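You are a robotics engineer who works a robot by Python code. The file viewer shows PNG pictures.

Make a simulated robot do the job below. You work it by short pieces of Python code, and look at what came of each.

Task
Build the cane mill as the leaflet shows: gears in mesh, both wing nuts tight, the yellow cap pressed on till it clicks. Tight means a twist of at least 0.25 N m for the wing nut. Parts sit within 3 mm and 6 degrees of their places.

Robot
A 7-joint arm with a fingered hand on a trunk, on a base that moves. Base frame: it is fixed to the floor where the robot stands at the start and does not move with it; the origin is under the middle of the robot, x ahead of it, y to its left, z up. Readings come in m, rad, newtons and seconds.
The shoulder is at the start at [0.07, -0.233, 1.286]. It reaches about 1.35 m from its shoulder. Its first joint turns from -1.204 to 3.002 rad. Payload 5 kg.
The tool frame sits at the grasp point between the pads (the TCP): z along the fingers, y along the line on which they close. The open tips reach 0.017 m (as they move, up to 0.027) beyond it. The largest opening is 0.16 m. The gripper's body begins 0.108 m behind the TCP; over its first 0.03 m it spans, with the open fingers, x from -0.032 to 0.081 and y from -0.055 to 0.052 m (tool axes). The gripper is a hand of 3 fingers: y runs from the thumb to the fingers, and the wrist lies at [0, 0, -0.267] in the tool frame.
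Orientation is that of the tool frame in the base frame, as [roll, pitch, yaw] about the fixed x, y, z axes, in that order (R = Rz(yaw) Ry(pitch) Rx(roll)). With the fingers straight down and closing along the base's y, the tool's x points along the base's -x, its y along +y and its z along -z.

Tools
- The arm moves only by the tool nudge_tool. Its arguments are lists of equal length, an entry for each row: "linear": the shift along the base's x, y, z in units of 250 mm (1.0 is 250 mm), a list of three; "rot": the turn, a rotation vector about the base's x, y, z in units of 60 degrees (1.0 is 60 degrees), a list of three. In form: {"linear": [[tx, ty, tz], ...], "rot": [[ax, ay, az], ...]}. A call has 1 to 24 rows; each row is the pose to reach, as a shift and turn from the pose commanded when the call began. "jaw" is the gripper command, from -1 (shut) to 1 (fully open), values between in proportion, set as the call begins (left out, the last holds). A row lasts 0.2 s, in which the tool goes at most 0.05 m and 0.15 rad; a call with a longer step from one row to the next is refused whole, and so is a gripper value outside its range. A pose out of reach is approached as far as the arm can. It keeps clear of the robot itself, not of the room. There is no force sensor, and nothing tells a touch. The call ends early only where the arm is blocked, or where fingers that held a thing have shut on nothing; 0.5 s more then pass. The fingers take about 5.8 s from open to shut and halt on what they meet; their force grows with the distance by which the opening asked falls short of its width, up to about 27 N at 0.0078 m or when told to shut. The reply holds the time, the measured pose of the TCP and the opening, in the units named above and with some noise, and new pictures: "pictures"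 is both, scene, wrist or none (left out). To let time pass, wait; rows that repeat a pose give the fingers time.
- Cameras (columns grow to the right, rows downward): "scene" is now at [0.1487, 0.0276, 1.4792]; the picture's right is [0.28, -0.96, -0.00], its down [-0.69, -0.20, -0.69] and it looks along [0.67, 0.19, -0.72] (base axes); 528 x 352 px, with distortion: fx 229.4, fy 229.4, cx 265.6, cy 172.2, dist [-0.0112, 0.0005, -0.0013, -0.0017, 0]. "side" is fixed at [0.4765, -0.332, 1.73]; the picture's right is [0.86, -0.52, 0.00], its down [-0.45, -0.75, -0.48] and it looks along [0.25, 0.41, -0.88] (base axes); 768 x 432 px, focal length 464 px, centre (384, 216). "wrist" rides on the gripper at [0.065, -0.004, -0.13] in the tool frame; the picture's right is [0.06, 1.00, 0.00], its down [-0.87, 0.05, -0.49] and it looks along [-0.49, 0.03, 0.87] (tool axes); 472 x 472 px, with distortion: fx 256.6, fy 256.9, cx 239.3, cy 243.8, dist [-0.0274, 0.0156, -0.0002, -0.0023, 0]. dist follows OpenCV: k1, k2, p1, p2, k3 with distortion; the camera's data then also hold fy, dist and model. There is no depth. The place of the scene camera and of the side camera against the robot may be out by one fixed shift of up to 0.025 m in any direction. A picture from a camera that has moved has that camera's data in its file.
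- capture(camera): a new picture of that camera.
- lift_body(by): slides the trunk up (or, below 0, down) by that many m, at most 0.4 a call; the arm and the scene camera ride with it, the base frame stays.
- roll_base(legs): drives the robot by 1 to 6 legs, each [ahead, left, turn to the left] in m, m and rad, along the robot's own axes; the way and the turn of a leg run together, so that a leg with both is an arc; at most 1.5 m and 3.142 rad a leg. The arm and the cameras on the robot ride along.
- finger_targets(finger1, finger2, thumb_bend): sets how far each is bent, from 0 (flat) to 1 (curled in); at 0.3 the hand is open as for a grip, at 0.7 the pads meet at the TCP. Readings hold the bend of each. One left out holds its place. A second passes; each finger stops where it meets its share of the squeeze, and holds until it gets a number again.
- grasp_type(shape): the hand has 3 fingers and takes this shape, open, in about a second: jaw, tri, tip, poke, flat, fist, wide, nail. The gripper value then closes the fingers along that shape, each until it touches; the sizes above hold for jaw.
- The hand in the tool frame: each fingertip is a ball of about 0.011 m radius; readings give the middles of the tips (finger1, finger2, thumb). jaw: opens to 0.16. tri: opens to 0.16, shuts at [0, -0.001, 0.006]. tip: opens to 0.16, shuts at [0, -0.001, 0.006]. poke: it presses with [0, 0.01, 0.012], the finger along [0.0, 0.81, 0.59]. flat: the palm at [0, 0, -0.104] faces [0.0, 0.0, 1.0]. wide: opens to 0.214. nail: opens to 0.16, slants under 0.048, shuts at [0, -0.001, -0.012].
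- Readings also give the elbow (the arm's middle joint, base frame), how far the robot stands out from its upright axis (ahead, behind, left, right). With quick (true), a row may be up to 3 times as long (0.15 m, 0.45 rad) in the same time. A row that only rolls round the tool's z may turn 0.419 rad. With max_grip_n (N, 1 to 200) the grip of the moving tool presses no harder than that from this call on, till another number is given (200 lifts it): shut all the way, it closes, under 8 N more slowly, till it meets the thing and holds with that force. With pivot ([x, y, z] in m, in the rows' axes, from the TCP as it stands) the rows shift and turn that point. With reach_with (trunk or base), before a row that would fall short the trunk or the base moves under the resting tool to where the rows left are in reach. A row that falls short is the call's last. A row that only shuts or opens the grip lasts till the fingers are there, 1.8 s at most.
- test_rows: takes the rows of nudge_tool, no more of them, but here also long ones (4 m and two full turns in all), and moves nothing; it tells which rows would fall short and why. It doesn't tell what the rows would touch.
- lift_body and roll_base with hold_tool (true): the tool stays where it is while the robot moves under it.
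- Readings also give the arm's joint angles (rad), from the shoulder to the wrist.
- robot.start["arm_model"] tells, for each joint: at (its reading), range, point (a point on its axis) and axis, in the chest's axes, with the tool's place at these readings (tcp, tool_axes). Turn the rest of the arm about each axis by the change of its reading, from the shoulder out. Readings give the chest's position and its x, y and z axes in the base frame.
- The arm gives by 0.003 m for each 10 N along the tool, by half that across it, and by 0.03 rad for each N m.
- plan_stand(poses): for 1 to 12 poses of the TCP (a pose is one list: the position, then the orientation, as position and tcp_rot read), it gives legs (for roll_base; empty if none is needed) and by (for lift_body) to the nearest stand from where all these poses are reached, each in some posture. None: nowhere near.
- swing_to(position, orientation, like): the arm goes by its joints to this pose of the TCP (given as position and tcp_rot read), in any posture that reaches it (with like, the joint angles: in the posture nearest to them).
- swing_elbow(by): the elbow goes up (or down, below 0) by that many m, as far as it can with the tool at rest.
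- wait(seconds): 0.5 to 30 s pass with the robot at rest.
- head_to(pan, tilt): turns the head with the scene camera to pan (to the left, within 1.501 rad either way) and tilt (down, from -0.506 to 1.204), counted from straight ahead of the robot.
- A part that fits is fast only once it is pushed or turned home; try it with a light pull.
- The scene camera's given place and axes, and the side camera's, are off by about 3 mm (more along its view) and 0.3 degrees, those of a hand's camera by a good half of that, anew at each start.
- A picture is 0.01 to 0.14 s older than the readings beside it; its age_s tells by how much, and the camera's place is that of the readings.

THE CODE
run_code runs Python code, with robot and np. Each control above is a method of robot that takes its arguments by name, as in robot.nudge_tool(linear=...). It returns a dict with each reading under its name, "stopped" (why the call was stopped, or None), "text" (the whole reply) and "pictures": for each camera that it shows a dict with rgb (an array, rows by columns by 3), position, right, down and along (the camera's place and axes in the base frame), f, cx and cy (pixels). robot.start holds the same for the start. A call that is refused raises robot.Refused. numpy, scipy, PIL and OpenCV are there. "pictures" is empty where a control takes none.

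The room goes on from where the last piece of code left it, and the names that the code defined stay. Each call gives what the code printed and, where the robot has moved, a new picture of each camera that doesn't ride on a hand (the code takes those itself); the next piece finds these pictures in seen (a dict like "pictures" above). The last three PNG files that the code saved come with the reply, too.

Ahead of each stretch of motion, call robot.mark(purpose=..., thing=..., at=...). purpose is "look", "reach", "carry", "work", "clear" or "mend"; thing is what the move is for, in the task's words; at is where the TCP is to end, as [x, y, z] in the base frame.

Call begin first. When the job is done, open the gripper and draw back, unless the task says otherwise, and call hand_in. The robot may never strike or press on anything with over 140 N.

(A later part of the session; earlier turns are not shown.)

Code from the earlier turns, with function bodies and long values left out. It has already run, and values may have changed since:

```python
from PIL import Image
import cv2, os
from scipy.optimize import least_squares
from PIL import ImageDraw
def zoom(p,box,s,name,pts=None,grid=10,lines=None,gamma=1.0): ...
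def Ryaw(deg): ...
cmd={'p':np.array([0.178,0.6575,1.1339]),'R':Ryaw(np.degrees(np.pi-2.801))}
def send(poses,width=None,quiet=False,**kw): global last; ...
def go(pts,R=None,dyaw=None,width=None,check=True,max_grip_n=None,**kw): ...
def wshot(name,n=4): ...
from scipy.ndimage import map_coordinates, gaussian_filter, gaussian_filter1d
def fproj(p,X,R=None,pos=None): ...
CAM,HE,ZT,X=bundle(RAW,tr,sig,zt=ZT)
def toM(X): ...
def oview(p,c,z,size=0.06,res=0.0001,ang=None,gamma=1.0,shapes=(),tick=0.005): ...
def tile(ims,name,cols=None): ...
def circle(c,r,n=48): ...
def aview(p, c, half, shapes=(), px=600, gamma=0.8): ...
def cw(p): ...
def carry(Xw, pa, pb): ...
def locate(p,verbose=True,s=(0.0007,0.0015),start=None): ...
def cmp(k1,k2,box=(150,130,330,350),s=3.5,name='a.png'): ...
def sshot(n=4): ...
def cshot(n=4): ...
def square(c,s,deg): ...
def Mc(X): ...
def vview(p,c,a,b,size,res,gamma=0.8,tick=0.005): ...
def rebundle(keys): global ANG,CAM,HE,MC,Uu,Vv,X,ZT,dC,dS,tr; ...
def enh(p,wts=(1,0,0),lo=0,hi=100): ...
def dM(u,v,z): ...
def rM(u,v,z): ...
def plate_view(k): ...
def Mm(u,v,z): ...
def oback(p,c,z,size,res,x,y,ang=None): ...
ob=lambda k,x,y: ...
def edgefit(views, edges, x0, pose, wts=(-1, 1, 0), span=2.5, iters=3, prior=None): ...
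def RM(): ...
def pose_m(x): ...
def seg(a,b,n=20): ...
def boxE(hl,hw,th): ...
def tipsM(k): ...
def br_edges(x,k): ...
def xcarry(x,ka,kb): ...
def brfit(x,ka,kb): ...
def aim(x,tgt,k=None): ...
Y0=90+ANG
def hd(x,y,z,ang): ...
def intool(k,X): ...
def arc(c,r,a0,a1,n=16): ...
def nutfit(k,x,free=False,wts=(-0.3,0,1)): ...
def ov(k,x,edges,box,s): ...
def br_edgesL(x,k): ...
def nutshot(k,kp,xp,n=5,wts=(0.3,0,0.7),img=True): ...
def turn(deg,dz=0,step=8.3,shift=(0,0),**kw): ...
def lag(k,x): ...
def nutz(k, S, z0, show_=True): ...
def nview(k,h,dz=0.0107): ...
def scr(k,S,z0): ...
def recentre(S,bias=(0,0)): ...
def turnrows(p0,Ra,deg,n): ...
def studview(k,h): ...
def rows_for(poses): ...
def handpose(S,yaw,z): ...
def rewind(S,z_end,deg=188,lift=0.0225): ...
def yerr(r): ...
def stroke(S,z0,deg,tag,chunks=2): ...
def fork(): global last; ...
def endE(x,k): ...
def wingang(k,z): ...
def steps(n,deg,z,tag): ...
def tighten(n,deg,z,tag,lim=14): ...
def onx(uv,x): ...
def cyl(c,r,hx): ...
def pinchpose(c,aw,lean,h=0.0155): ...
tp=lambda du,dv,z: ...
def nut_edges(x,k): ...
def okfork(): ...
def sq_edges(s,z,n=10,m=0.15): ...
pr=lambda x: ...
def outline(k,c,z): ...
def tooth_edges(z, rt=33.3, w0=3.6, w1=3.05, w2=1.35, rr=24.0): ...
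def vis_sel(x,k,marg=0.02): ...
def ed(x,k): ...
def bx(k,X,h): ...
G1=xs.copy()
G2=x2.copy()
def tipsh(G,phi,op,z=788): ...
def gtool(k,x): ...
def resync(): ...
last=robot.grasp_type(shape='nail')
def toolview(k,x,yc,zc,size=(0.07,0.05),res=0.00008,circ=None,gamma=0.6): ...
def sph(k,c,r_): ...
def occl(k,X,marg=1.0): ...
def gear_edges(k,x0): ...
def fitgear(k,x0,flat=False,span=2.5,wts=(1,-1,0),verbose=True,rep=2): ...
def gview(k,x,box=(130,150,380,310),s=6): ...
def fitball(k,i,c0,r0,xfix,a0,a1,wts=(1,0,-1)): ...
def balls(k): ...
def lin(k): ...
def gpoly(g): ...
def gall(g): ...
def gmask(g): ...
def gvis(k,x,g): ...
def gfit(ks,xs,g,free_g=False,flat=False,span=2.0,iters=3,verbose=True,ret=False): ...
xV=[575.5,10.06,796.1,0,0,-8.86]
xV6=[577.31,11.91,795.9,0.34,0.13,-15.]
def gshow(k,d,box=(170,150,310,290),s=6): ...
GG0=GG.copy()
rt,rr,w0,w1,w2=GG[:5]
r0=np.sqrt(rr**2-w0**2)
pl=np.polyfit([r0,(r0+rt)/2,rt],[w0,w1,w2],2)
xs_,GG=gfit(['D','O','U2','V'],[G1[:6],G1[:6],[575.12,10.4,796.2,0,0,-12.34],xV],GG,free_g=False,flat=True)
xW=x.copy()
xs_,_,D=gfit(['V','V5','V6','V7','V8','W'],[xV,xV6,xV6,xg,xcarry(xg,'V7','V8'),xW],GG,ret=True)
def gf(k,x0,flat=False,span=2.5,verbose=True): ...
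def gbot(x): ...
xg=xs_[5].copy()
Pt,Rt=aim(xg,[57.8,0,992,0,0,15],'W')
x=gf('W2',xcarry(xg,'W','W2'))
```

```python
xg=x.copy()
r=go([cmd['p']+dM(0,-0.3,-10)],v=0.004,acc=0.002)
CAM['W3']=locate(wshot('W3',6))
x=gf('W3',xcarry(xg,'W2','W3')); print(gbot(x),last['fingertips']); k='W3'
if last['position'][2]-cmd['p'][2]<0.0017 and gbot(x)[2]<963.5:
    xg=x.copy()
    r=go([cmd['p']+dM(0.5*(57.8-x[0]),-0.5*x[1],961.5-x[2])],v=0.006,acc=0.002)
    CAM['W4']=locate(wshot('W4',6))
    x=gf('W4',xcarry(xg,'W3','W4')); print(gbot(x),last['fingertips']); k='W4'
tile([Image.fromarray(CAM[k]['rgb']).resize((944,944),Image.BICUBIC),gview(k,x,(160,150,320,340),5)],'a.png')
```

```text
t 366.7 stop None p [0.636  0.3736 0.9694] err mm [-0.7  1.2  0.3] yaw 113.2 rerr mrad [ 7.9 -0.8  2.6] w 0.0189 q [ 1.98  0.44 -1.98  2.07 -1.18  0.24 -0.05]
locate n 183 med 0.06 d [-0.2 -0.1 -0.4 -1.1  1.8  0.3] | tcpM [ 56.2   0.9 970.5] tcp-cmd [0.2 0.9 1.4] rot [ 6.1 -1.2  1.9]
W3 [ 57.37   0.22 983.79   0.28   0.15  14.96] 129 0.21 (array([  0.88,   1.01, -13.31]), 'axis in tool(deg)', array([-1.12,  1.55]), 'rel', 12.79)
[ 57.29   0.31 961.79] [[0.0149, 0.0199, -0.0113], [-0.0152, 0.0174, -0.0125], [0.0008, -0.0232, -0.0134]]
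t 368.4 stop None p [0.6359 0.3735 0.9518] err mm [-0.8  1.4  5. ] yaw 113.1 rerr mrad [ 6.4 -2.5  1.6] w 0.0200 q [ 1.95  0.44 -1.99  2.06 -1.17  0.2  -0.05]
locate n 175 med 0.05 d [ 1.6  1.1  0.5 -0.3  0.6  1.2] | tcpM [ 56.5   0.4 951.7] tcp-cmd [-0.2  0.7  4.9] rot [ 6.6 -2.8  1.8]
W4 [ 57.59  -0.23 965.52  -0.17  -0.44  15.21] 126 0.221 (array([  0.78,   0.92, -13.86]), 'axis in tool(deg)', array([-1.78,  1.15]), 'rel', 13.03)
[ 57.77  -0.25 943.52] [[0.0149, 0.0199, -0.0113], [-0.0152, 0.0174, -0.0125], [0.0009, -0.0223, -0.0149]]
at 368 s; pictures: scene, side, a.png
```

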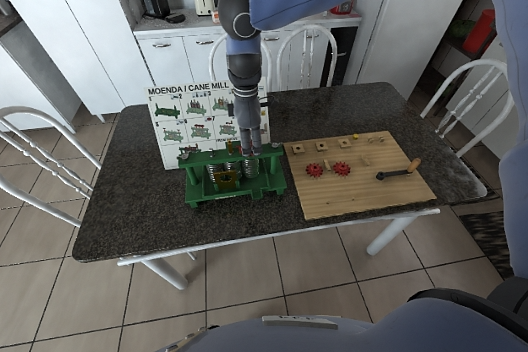

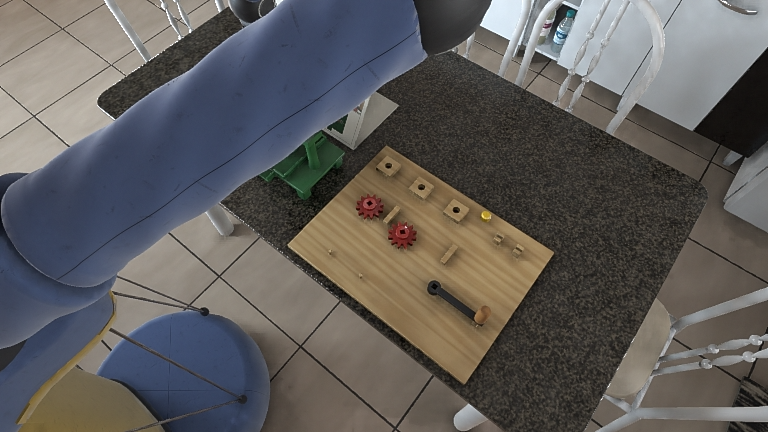

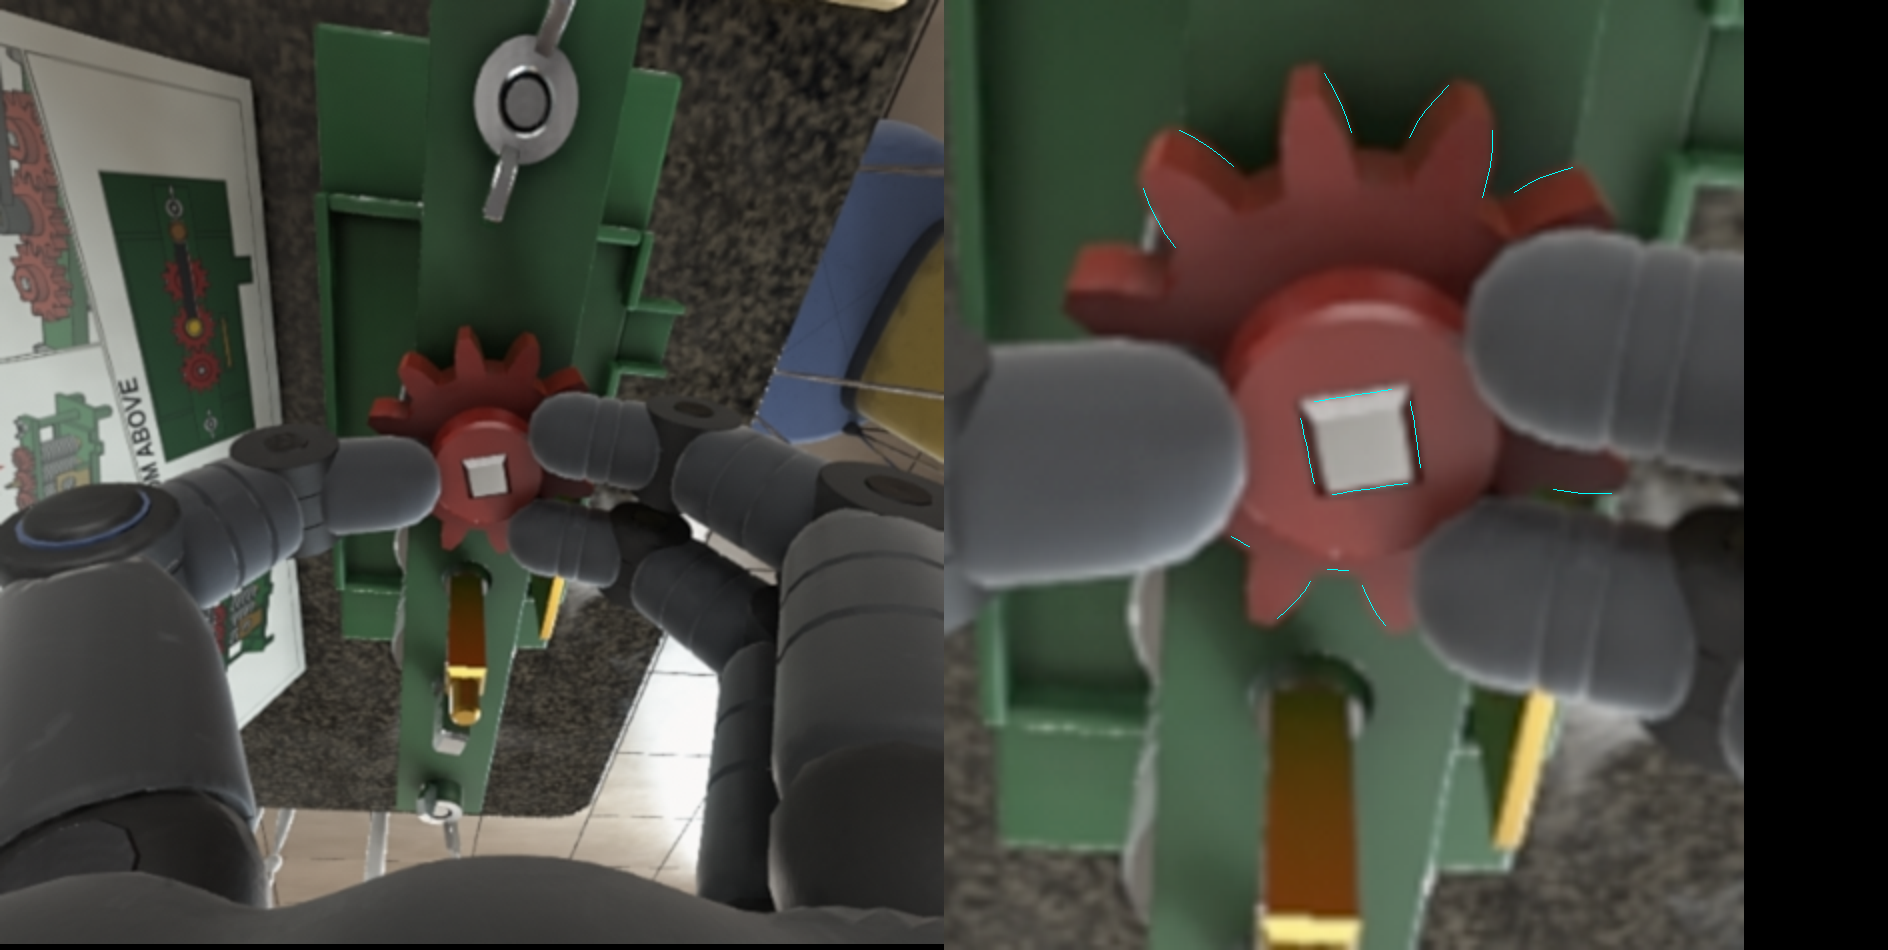

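```python
GR=x.copy()
ims=[]
for k,u,a in [('W4',0,0),('W2',0,0),('W',58,15),('T',0,0),('N4',58,15),('N5',58,15)]:
    ims.append(aview(CAM[k],Mm(u,0,945),0.016,shapes=[square(Mm(u,0,943.5),0.011,a),circle(Mm(u,0,939.5),0.0085)],px=560,gamma=0.55))
tile(ims,'a.png',3)
```

```text
at 368 s; pictures: a.png
```

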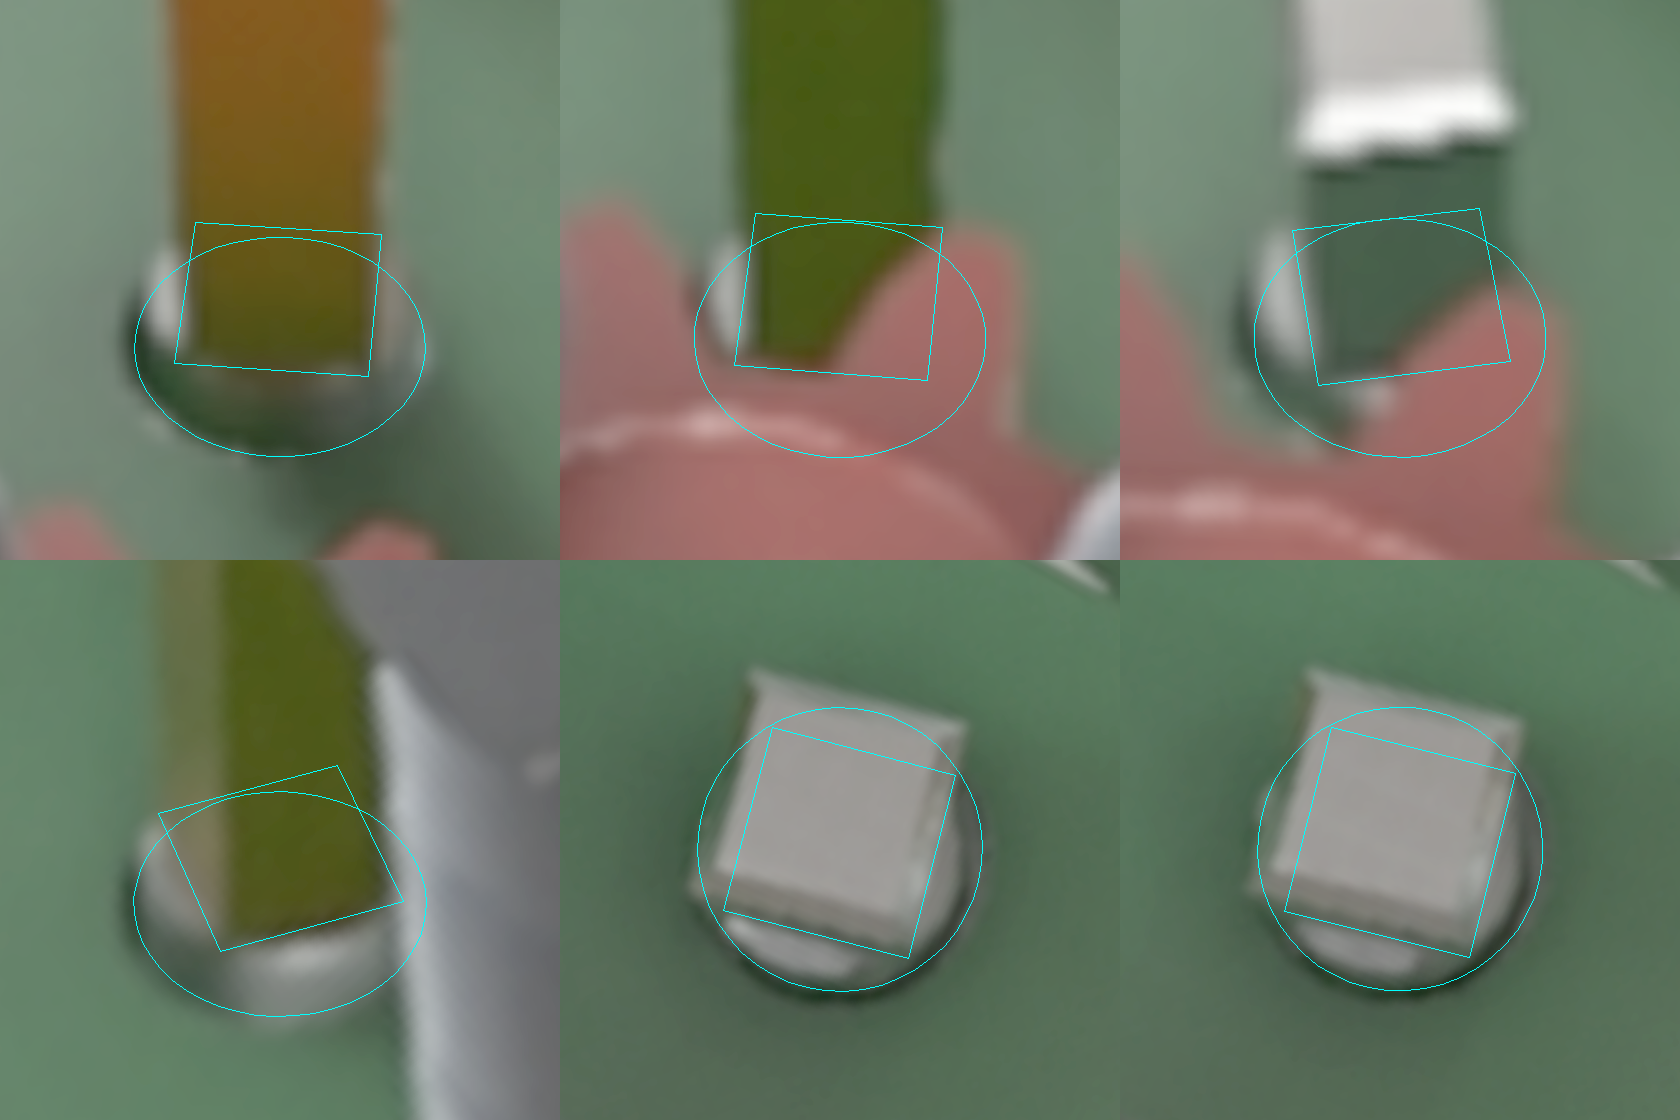

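```python
robot.mark(purpose="clear",thing="gear",at=[float(v) for v in cmd['p']+dM(0,0,34)])
r=send([(cmd['p']+dM(0,0,z),cmd['R'].copy()) for z in (5,7,9,19,34)],width=0.033)
CAM['W5']=locate(wshot('W5',6)); GR=gf('W5',GR)
ph=-32
robot.mark(purpose="reach",thing="gear",at=[float(v) for v in Mm(G2[0],G2[1],783)])
tgt=Mm(G2[0],G2[1],805)+hd(0,2,0,ph)
r=go([Mm(110,0,1005),Mm(260,0,985),tgt+dM(-12,0,60),tgt],R=Ryaw(Y0+ph),v=0.045,blend=0.07,acc=0.010,rspan=(0.1,0.85))
CAM['X']=locate(wshot('X'))
G2n=gf('X',G2[:6],flat=True,span=3.5); print(last['fingertips'])
tile([Image.fromarray(CAM[k]['rgb']).resize((944,944),Image.BICUBIC) for k in ['W5','X']],'a.png')
```

```text
t 370.0 stop None p [0.6356 0.3728 0.9829] err mm [-1.1  0.7  2.1] yaw 113.3 rerr mrad [ 8.3 -1.7  3.6] w 0.0305 q [ 2.    0.45 -1.98  2.07 -1.18  0.25 -0.04]
locate n 191 med 0.06 d [ 0.6 -0.9  0.4  1.7  0.2 -0.8] | tcpM [ 56.5   0.3 982.2] tcp-cmd [-0.2  0.7  1.4] rot [ 6.6 -1.5  1.9]
W5 [ 57.37  -0.17 964.87   0.13  -0.5   15.13] 197 0.218 (array([ 1.31,  0.12, 17.33]), 'axis in tool(deg)', array([-1.8 ,  1.52]), 'rel', 12.95)
t 373.2 stop None p [0.7571 0.0444 0.8038] err mm [ 0.1 -1.9 -1.2] yaw 78.8 rerr mrad [ 1.1  0.4 -3.4] w 0.0305 q [ 1.82  1.   -2.18  2.01 -1.16 -0.05 -0.08]
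locate n 13 med 0.08 d [ 0.1  0.1 -0.3 -0.7 -0.   0.2] | tcpM [405.1  -4.7 804.5] tcp-cmd [-0.2 -0.8 -0.5] rot [ 1.8  0.6 -0.2]
X [403.38  -5.51 796.24   0.    -0.    50.37] 186 0.251 (array([-1.06,  1.6 ,  8.28]), 'axis in tool(deg)', array([-0.1 ,  0.05]), 'rel', 82.38)
[[0.0152, 0.0271, -0.0119], [-0.0154, 0.0272, -0.0126], [-0.0001, -0.0283, -0.0129]]
at 373 s; pictures: scene, side, a.png
```

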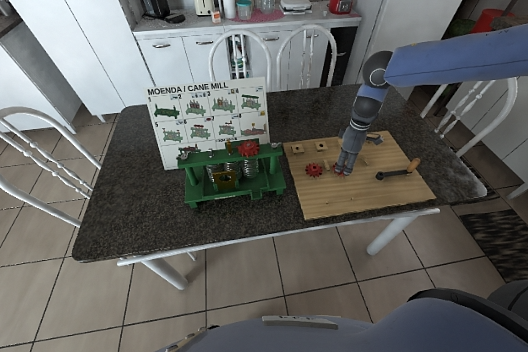

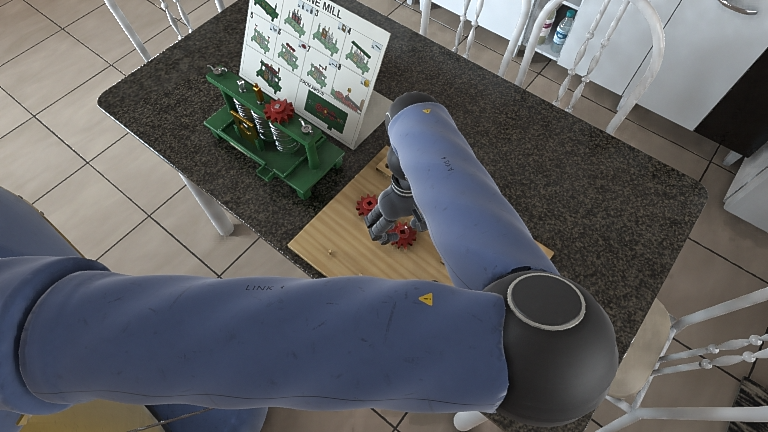

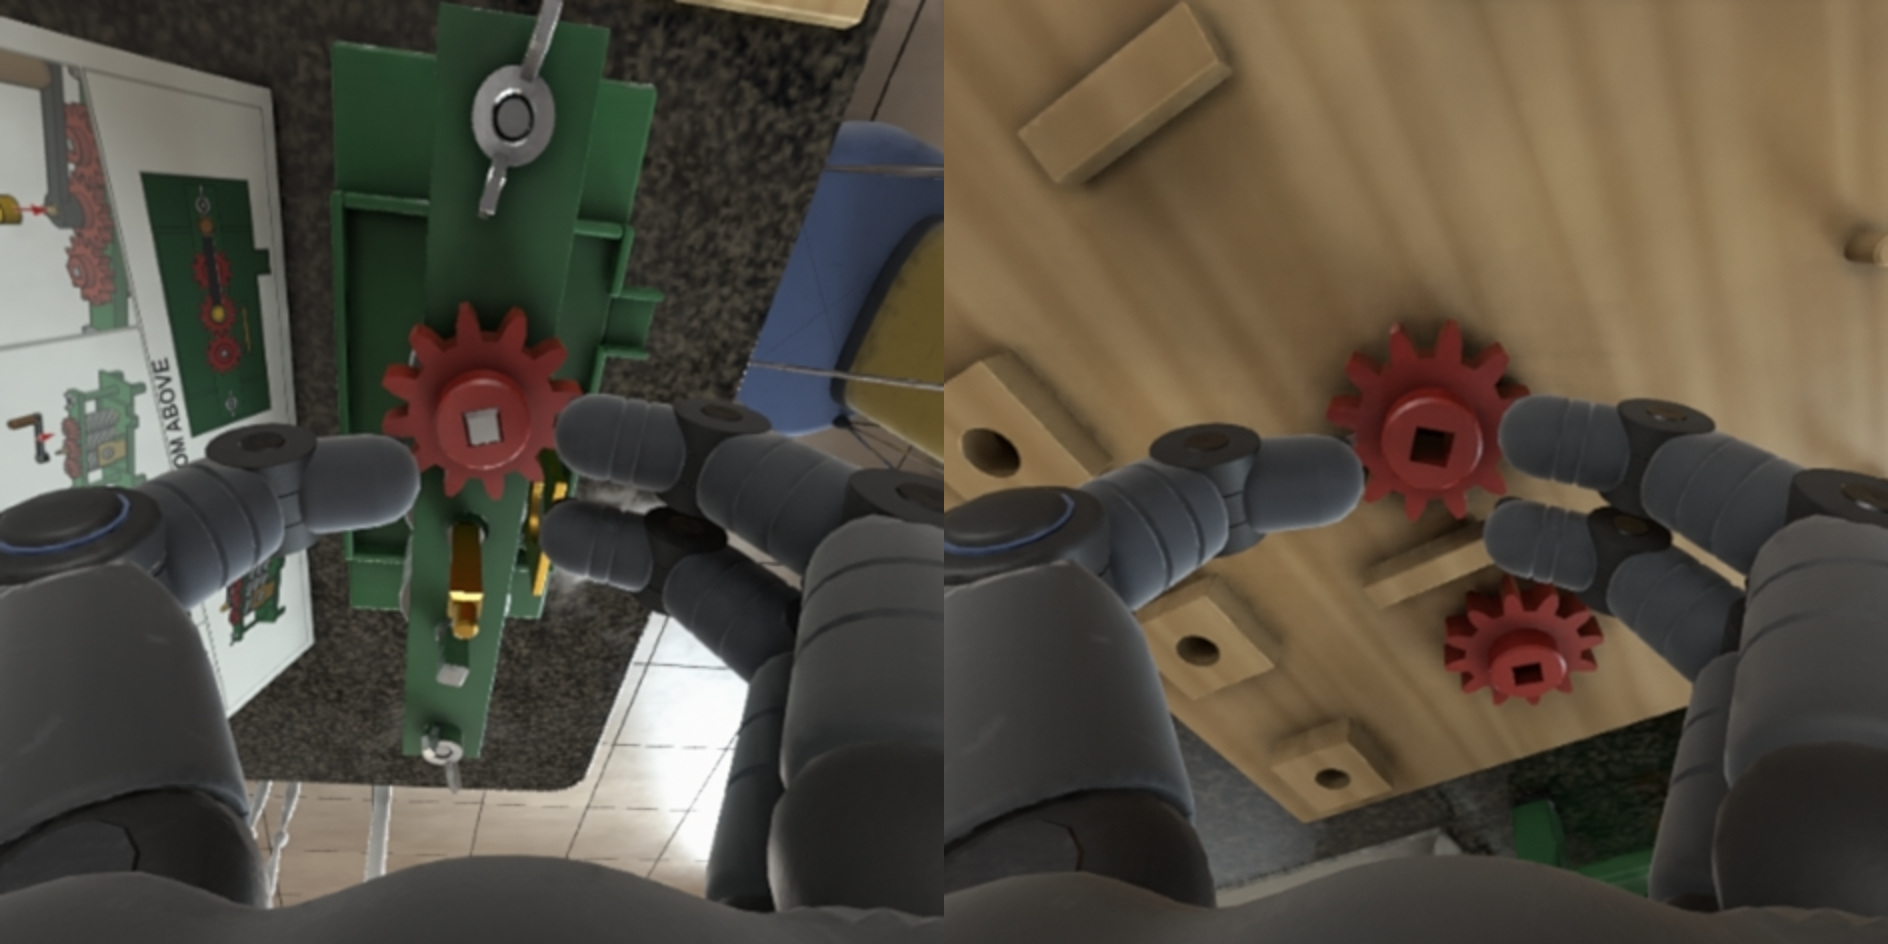

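```python
def pickgear(k,G,n,at):
    t=gtool(k,G)[0]
    p0=np.array(last['position'])+cmd['R']@np.array([t[0],t[1]-1.5,0])/1000; d=t[2]+13.5+2.3
    e=cmd['p']-np.array(last['position']); p0[:2]+=0.5*e[:2]
    r=send([(p0+dM(0,0,-d*f),cmd['R'].copy()) for f in (0.19,0.51,0.79,0.93,1)])
    k1,k2,k3=n+'1',n+'2',n+'3'
    CAM[k1]=cw(wshot(k1)); x=gf(k1,G,span=4); t=gtool(k1,x)[0]
    if t[2]>-12.9 or abs(t[0])>1.8: print('not down'); return k1,x
    r=send([(cmd['p'].copy(),cmd['R'].copy())],jaw=-1,max_grip_n=14)
    CAM[k2]=cw(wshot(k2)); x=gf(k2,x,span=3); print(last['fingertips'])
    if gtool(k2,x)[0][2]>-12.9: print('rode up'); return k2,x
    robot.mark(purpose="carry",thing="gear",at=[float(v) for v in at])
    r=send([(cmd['p']+dM(0,0,z),cmd['R'].copy()) for z in (3,7,13,21,29)])
    if r['stopped']: resync()
    CAM[k3]=cw(wshot(k3,6)); x=gf(k3,xcarry(x,k2,k3),span=4); print(last['fingertips'])
    return k3,x
G2n[5]-=90
k,xg=pickgear('X',G2n,'X',Mm(0,0,952))
tile([gview(k,xg)],'a.png')
```

```text
t 374.6 stop None p [0.757  0.0469 0.7821] err mm [-0.2  0.5  2.4] yaw 78.9 rerr mrad [ 3.1  0.  -1.4] w 0.0322 q [ 1.73  1.01 -2.11  1.99 -1.16 -0.09 -0.1 ]
X1 [402.17  -5.91 796.8   -0.09  -0.07 -39.76] 150 0.177 (array([ -0.02,   2.15, -13.89]), 'axis in tool(deg)', array([-0.25, -0.17]), 'rel', -7.77)
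t 375.9 stop None p [0.7568 0.0485 0.7813] err mm [-0.4  2.1  1.6] yaw 78.9 rerr mrad [ 3.4  2.  -1.4] w 0.0226 q [ 1.73  1.01 -2.11  1.99 -1.16 -0.09 -0.1 ]
X2 [403.26  -5.83 796.05  -0.16   0.04 -39.59] 133 0.196 (array([  0.03,   1.87, -14.65]), 'axis in tool(deg)', array([-0.02, -0.15]), 'rel', -7.52)
[[0.0156, 0.0212, -0.0135], [-0.0145, 0.0202, -0.0129], [0.0002, -0.0233, -0.0131]]
t 377.3 stop None p [0.7571 0.048  0.8089] err mm [-0.1  1.6  0.2] yaw 78.9 rerr mrad [ 2.6 -2.1 -1.4] w 0.0203 q [ 1.76  1.02 -2.09  2.01 -1.2  -0.06 -0.09]
X3 [403.55  -6.08 822.04   2.31   1.03 -38.87] 139 0.139 (array([  0.32,   1.98, -13.73]), 'axis in tool(deg)', array([0.64, 2.3 ]), 'rel', -6.91)
[[0.0154, 0.0201, -0.0113], [-0.0146, 0.0183, -0.0122], [-0.0002, -0.0219, -0.0142]]
at 377 s; pictures: scene, side, a.png
```

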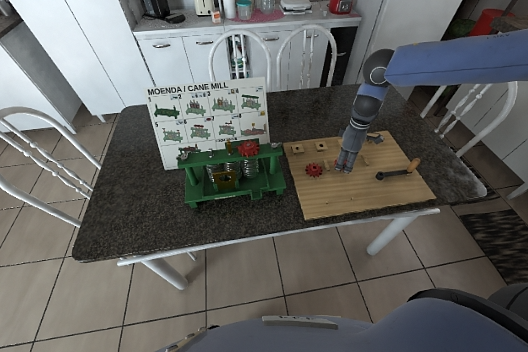

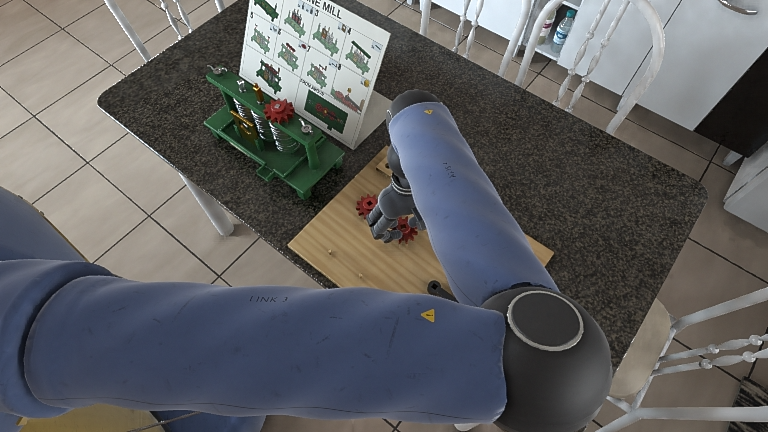

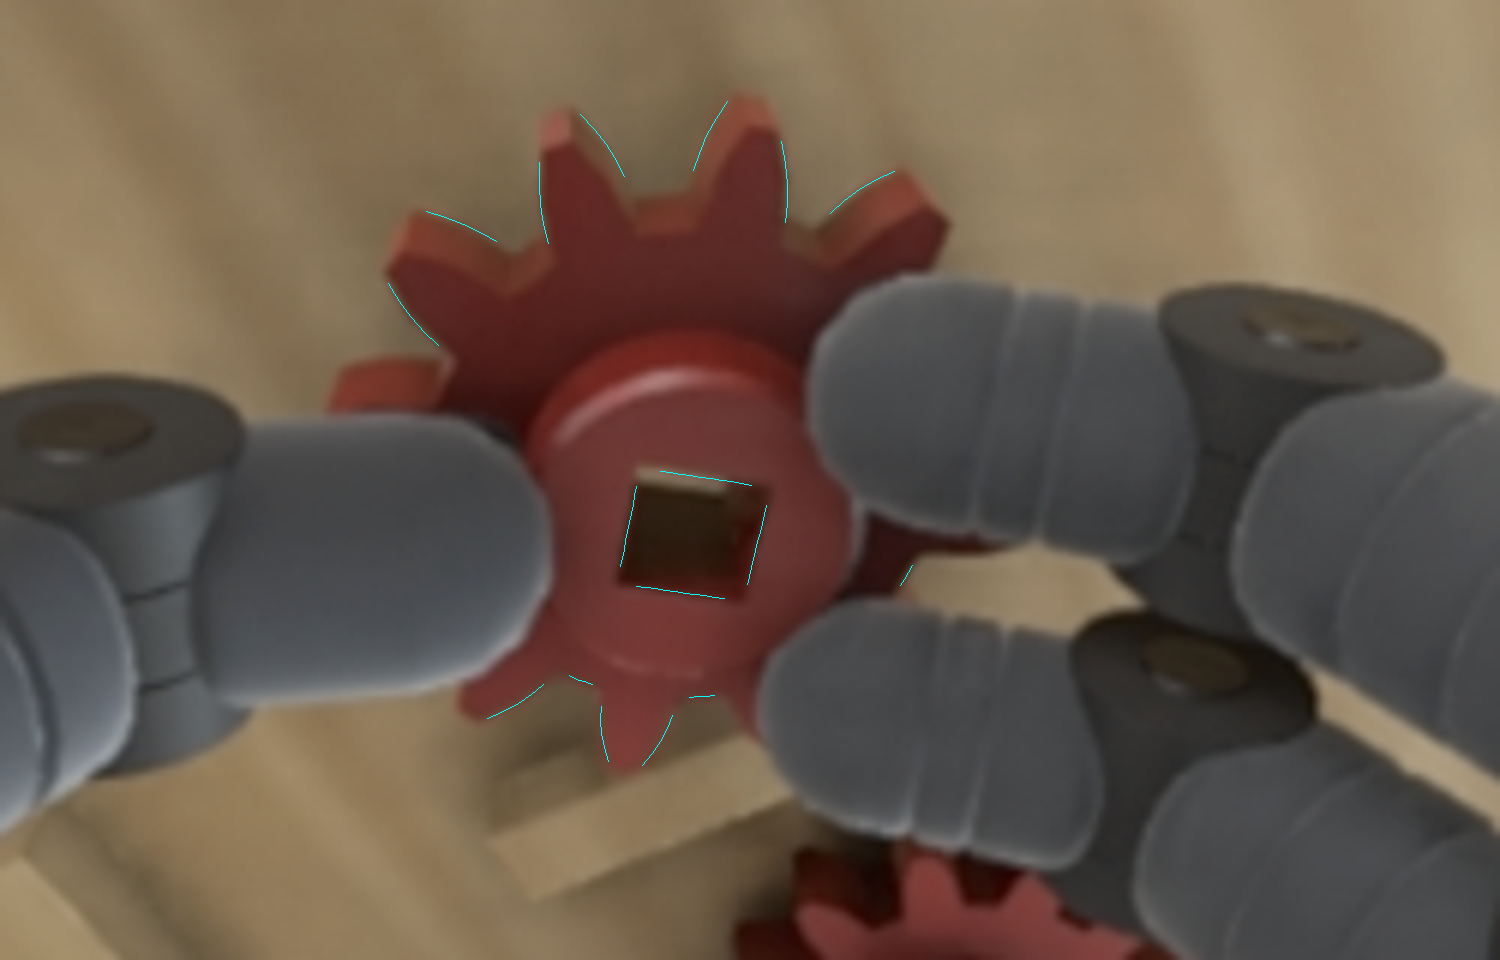

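```python
def spin_sh(u=0,v=0,a=0,zs=985,zp=995):
    return [square(Mm(u,v,zs),0.009,a),square(Mm(u,v,zs-2),0.011,a),circle(Mm(u,v,zp),0.003),circle(Mm(u,v,zp-1),0.004)]
ims=[aview(CAM[k],Mm(0,0,988),0.014,shapes=sh,px=450,gamma=0.7) for sh in ([],spin_sh()) for k in ['W2','W4','W5','N5']]
tile(ims,'a.png',4)
ks=[k for k in CAM if k[0] in 'PQS' and len(k)<=3 and k!='S0']
ims=[]
for k in ['P','P2','Q','Q5','Q10','S','S5','S10']:
    ims.append(aview(CAM[k],Mm(0,0,988),0.014,shapes=spin_sh(),px=450,gamma=0.7))
tile(ims,'b.png',4)
```

```text
at 377 s; pictures: a.png, b.png
```

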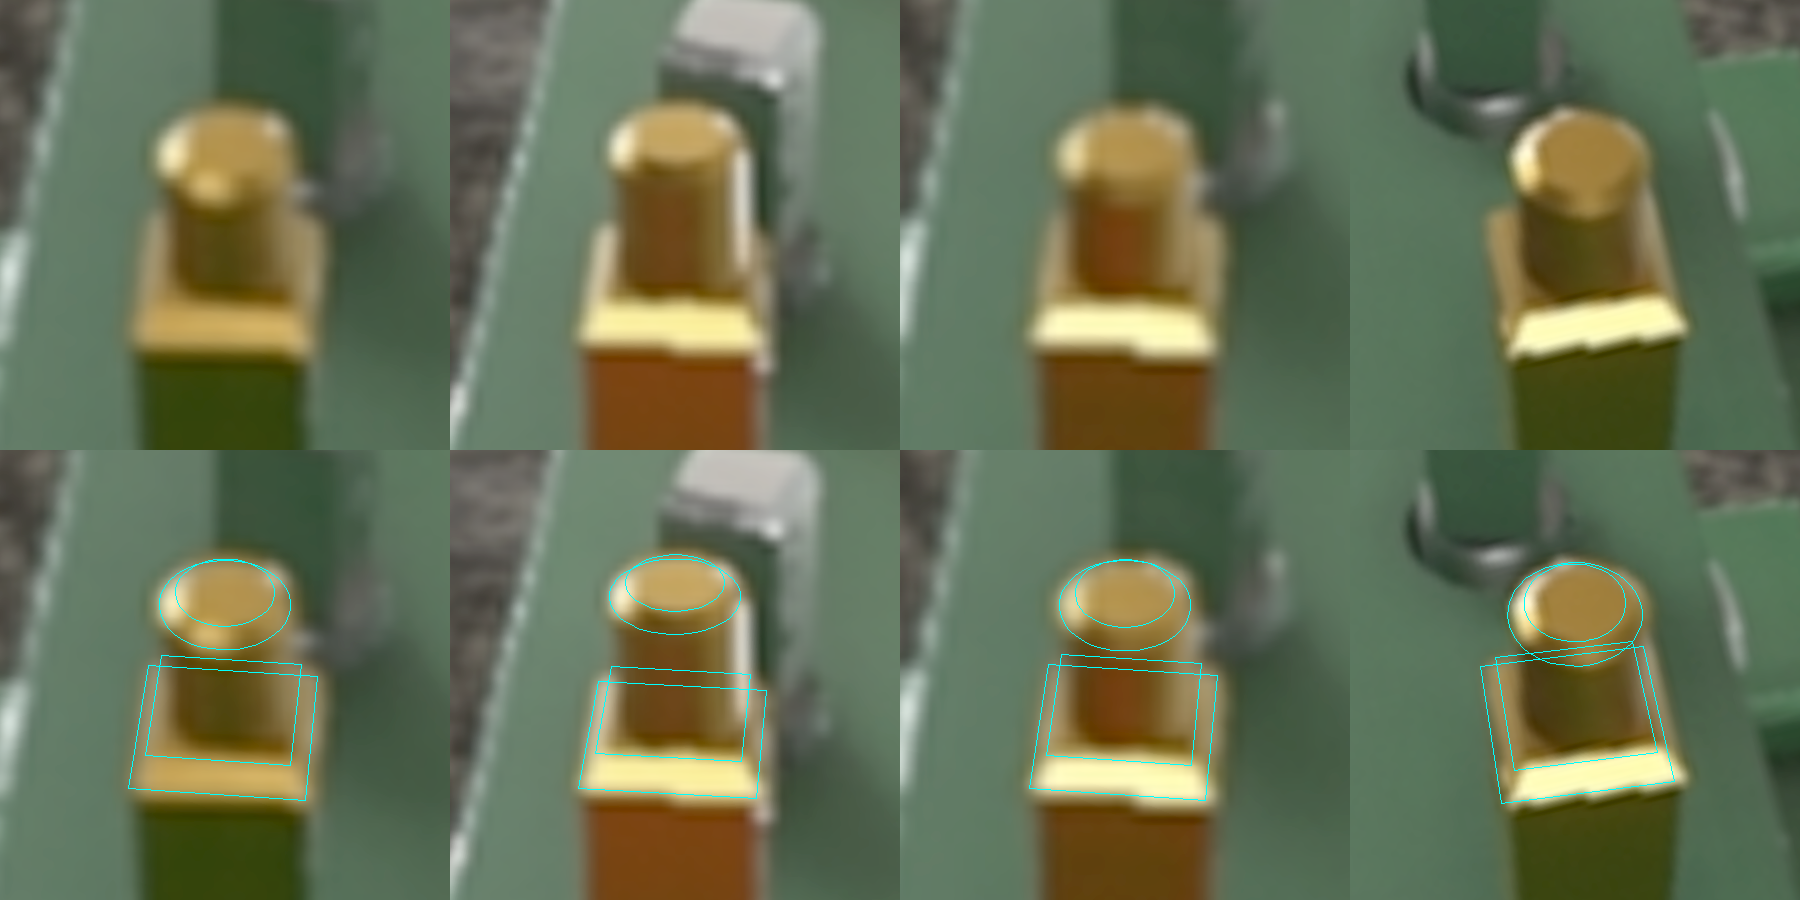

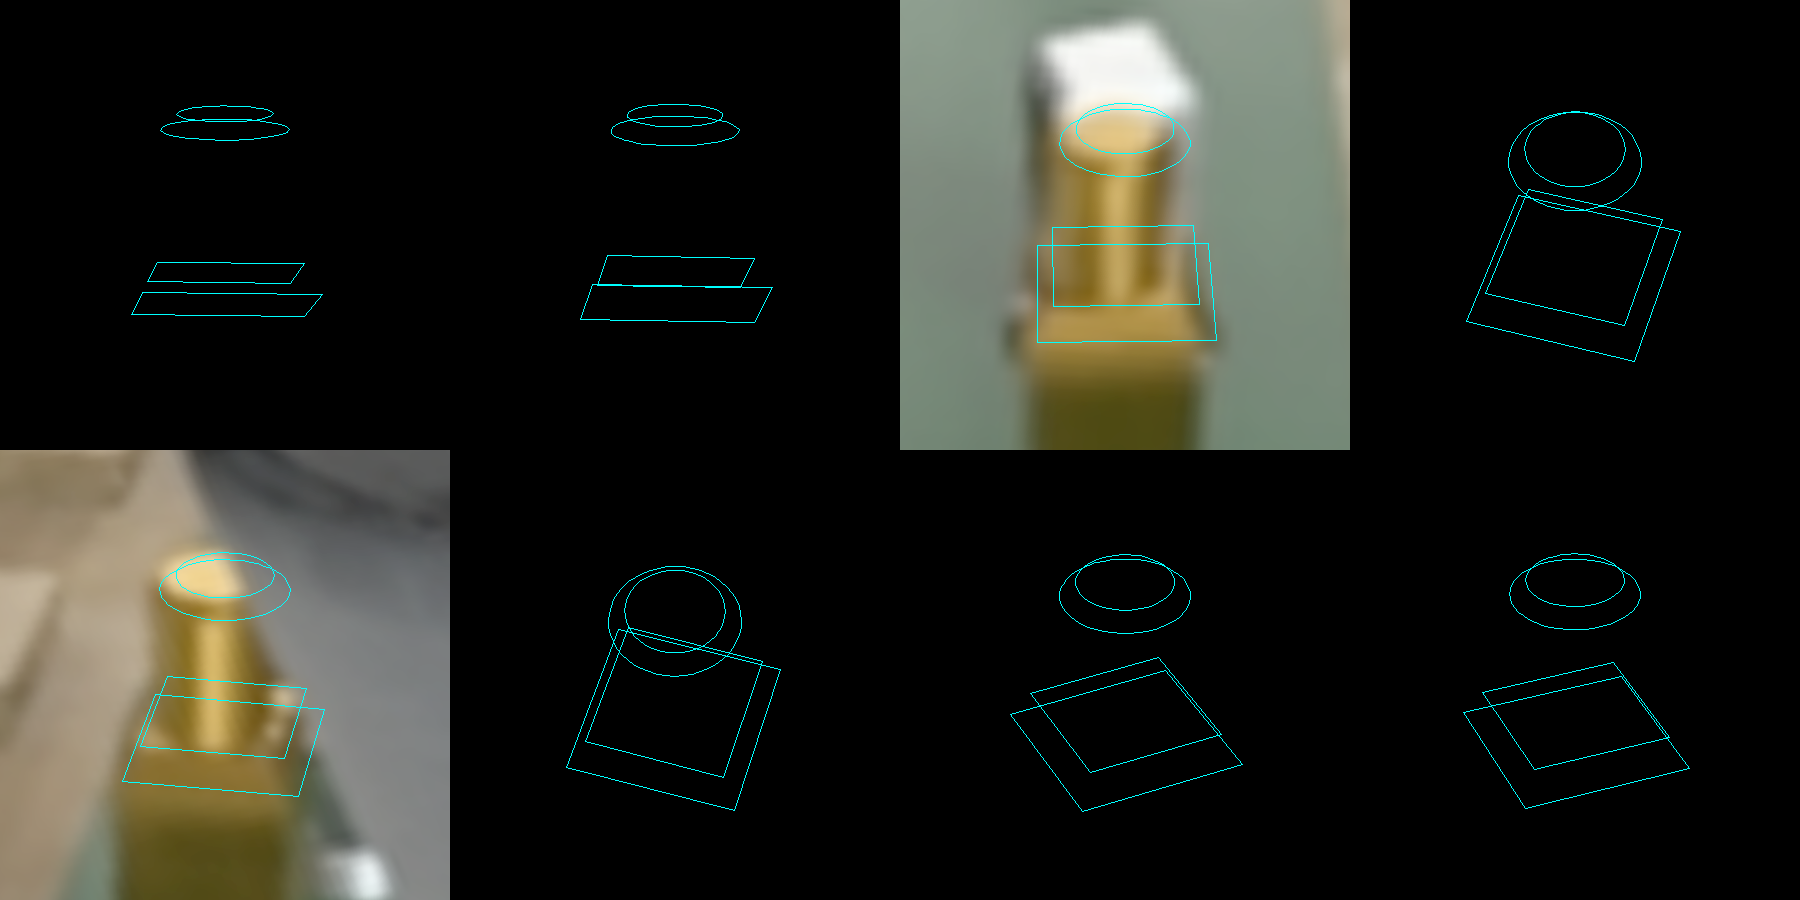

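```python
Pt,Rt=aim(xg,[-0.5,0.2,1021,0,0,0],'X3')
r=go([Mm(385,-5,880),Mm(250,0,1015),Pt+dM(25,0,14),Pt],R=Rt,v=0.04,acc=0.008,blend=0.09,rspan=(0.05,0.9))
CAM['Y']=locate(wshot('Y',6))
x=gf('Y',xcarry(xg,'X3','Y')); print(gbot(x),last['fingertips'])
xr=gf('Y',GR)
tile([Image.fromarray(CAM['Y']['rgb']).resize((944,944),Image.BICUBIC),gview('Y',x,(160,90,320,280),5)],'a.png')
```

```text
t 381.3 stop None p [0.6153 0.4281 1.0072] err mm [-1.8  1.3 -0. ] yaw 117.9 rerr mrad [ 3.1 -1.2  0.1] w 0.0188 q [ 2.01  0.32 -1.94  2.   -1.22  0.32 -0.07]
locate n 207 med 0.05 d [ 0.2  0.6  0.  -0.1  1.3 -1.7] | tcpM [  -2.1    1.  1007.7] tcp-cmd [-1.   0.9  0.5] rot [ 1.9 -1.7  0.7]
Y [  -1.96   -0.61 1020.27    1.62   -1.67   -0.72] 130 0.171 (array([  0.04,   2.05, -12.48]), 'axis in tool(deg)', array([-1.28,  3.54]), 'rel', -7.73)
[ -1.31   0.01 998.29] [[0.0154, 0.0201, -0.0113], [-0.0149, 0.0188, -0.0124], [0.0009, -0.0218, -0.0126]]
Y [ 57.81  -0.31 964.42   0.16  -0.46  15.08] 138 0.187 (array([58.83,  6.88, 44.2 ]), 'axis in tool(deg)', array([0.16, 2.39]), 'rel', 8.11)
at 381 s; pictures: scene, side, a.png
```

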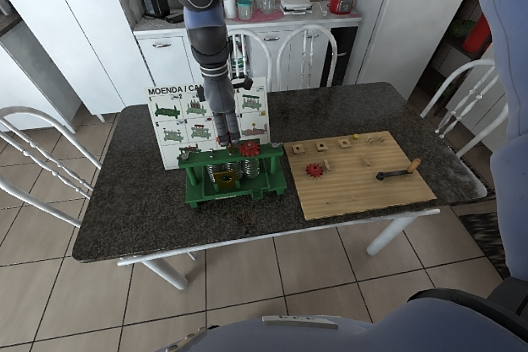

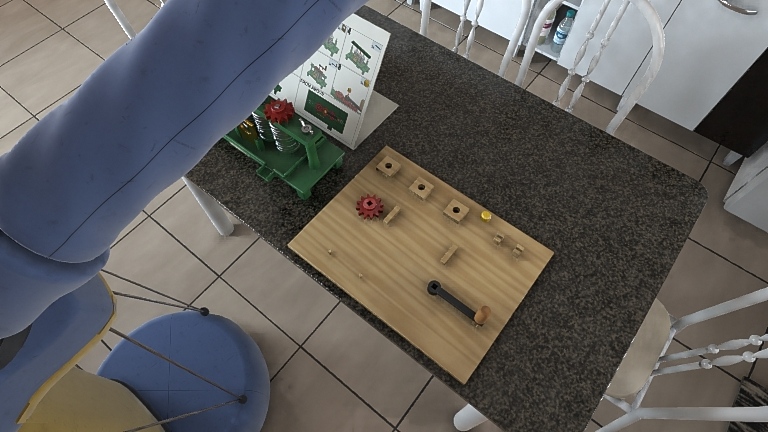

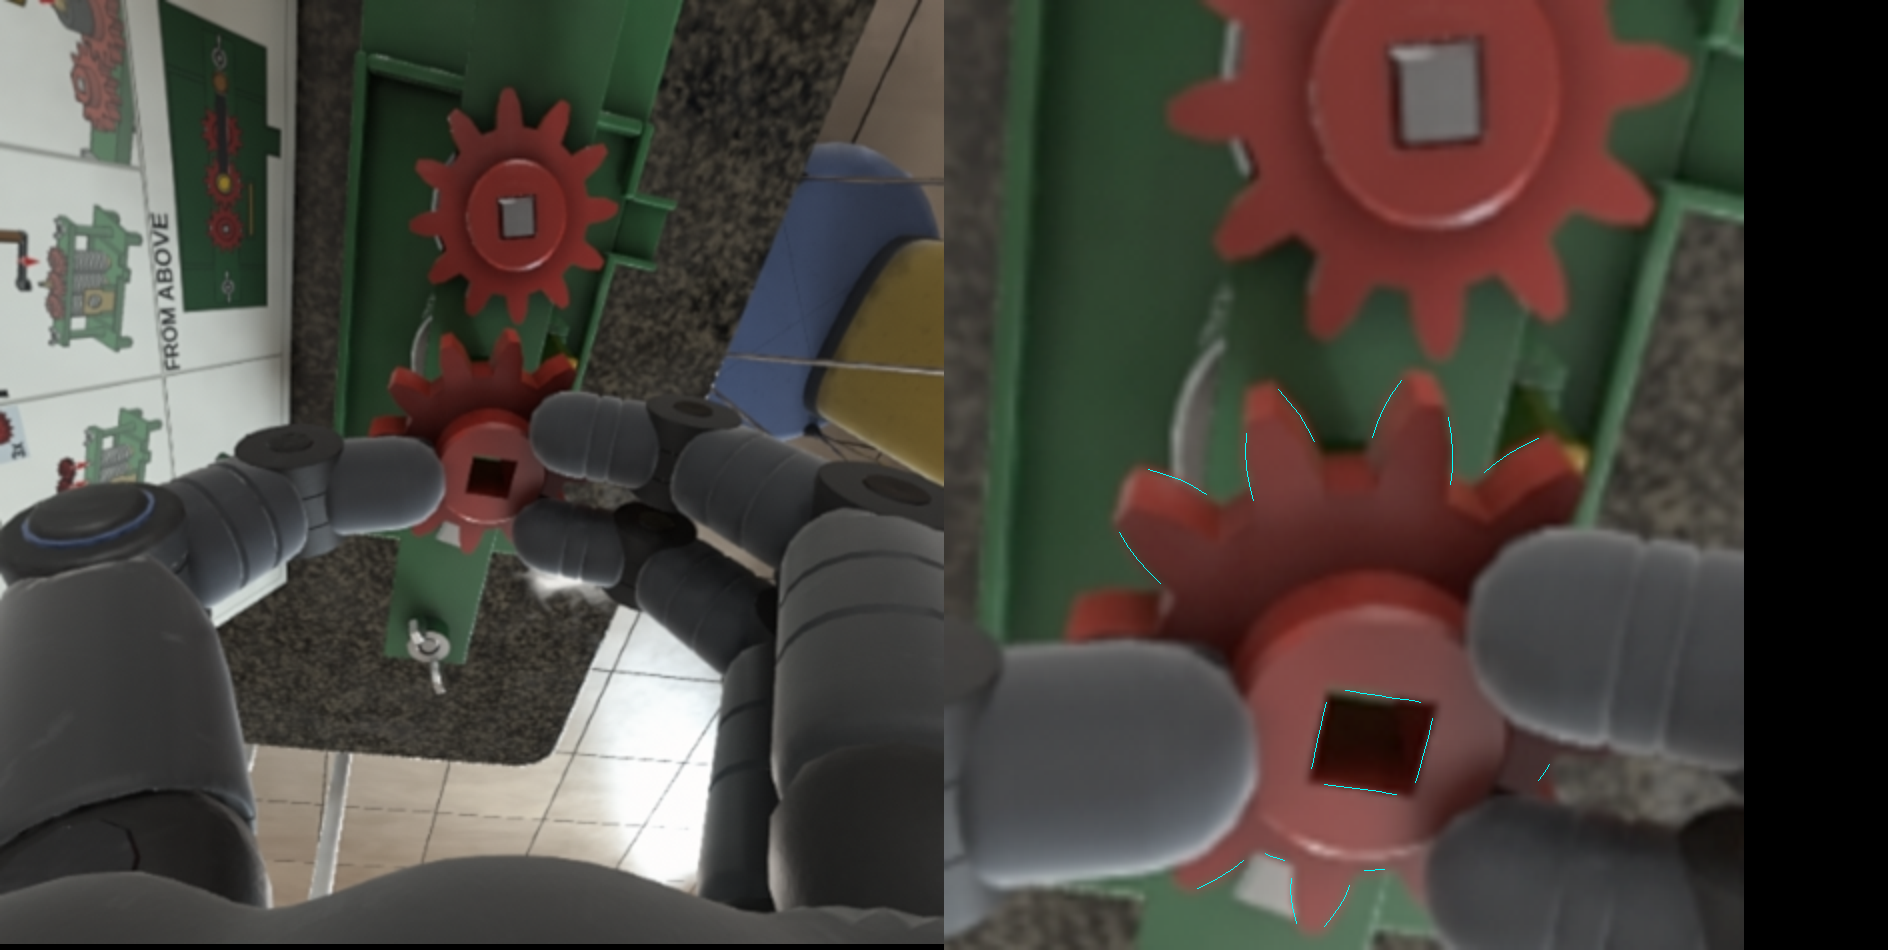

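```python
xg=x.copy(); xg[4]+=0.4
Pt,Rt=aim(xg,[-0.4,0.2,1018.5,0,0,0])
r=send([(Pt,Rt),(Pt+dM(0,0,-3),Rt),(Pt+dM(0,0,-7),Rt),(Pt+dM(0,0,-10),Rt)])
CAM['Y1']=locate(wshot('Y1',6))
x=gf('Y1',xcarry(xg,'Y','Y1')); print(gbot(x),last['fingertips'])
tile([Image.fromarray(CAM['Y1']['rgb']).resize((944,944),Image.BICUBIC),gview('Y1',x,(160,90,320,280),5)],'a.png')
```

```text
t 382.4 stop None p [0.6175 0.4277 0.9952] err mm [-0.5  1.9 -0.2] yaw 118.4 rerr mrad [ 4.4 -5.2 -4.3] w 0.0188 q [ 1.99  0.34 -1.94  1.99 -1.2   0.32 -0.1 ]
locate n 191 med 0.06 d [-0.5 -0.4 -1.  -0.5  0.8 -0.8] | tcpM [  0.1   2.5 995.8] tcp-cmd [0.3 0.4 0.4] rot [ 3.7 -5.  -3. ]
Y1 [   0.48    1.64 1007.64    0.33   -0.61    0.06] 130 0.178 (array([  0.05,   1.62, -11.81]), 'axis in tool(deg)', array([-1.53,  3.63]), 'rel', -7.48)
[  0.72   1.77 985.65] [[0.0148, 0.0202, -0.0114], [-0.0146, 0.0176, -0.0118], [0.0004, -0.0226, -0.0135]]
at 382 s; pictures: scene, side, a.png
```

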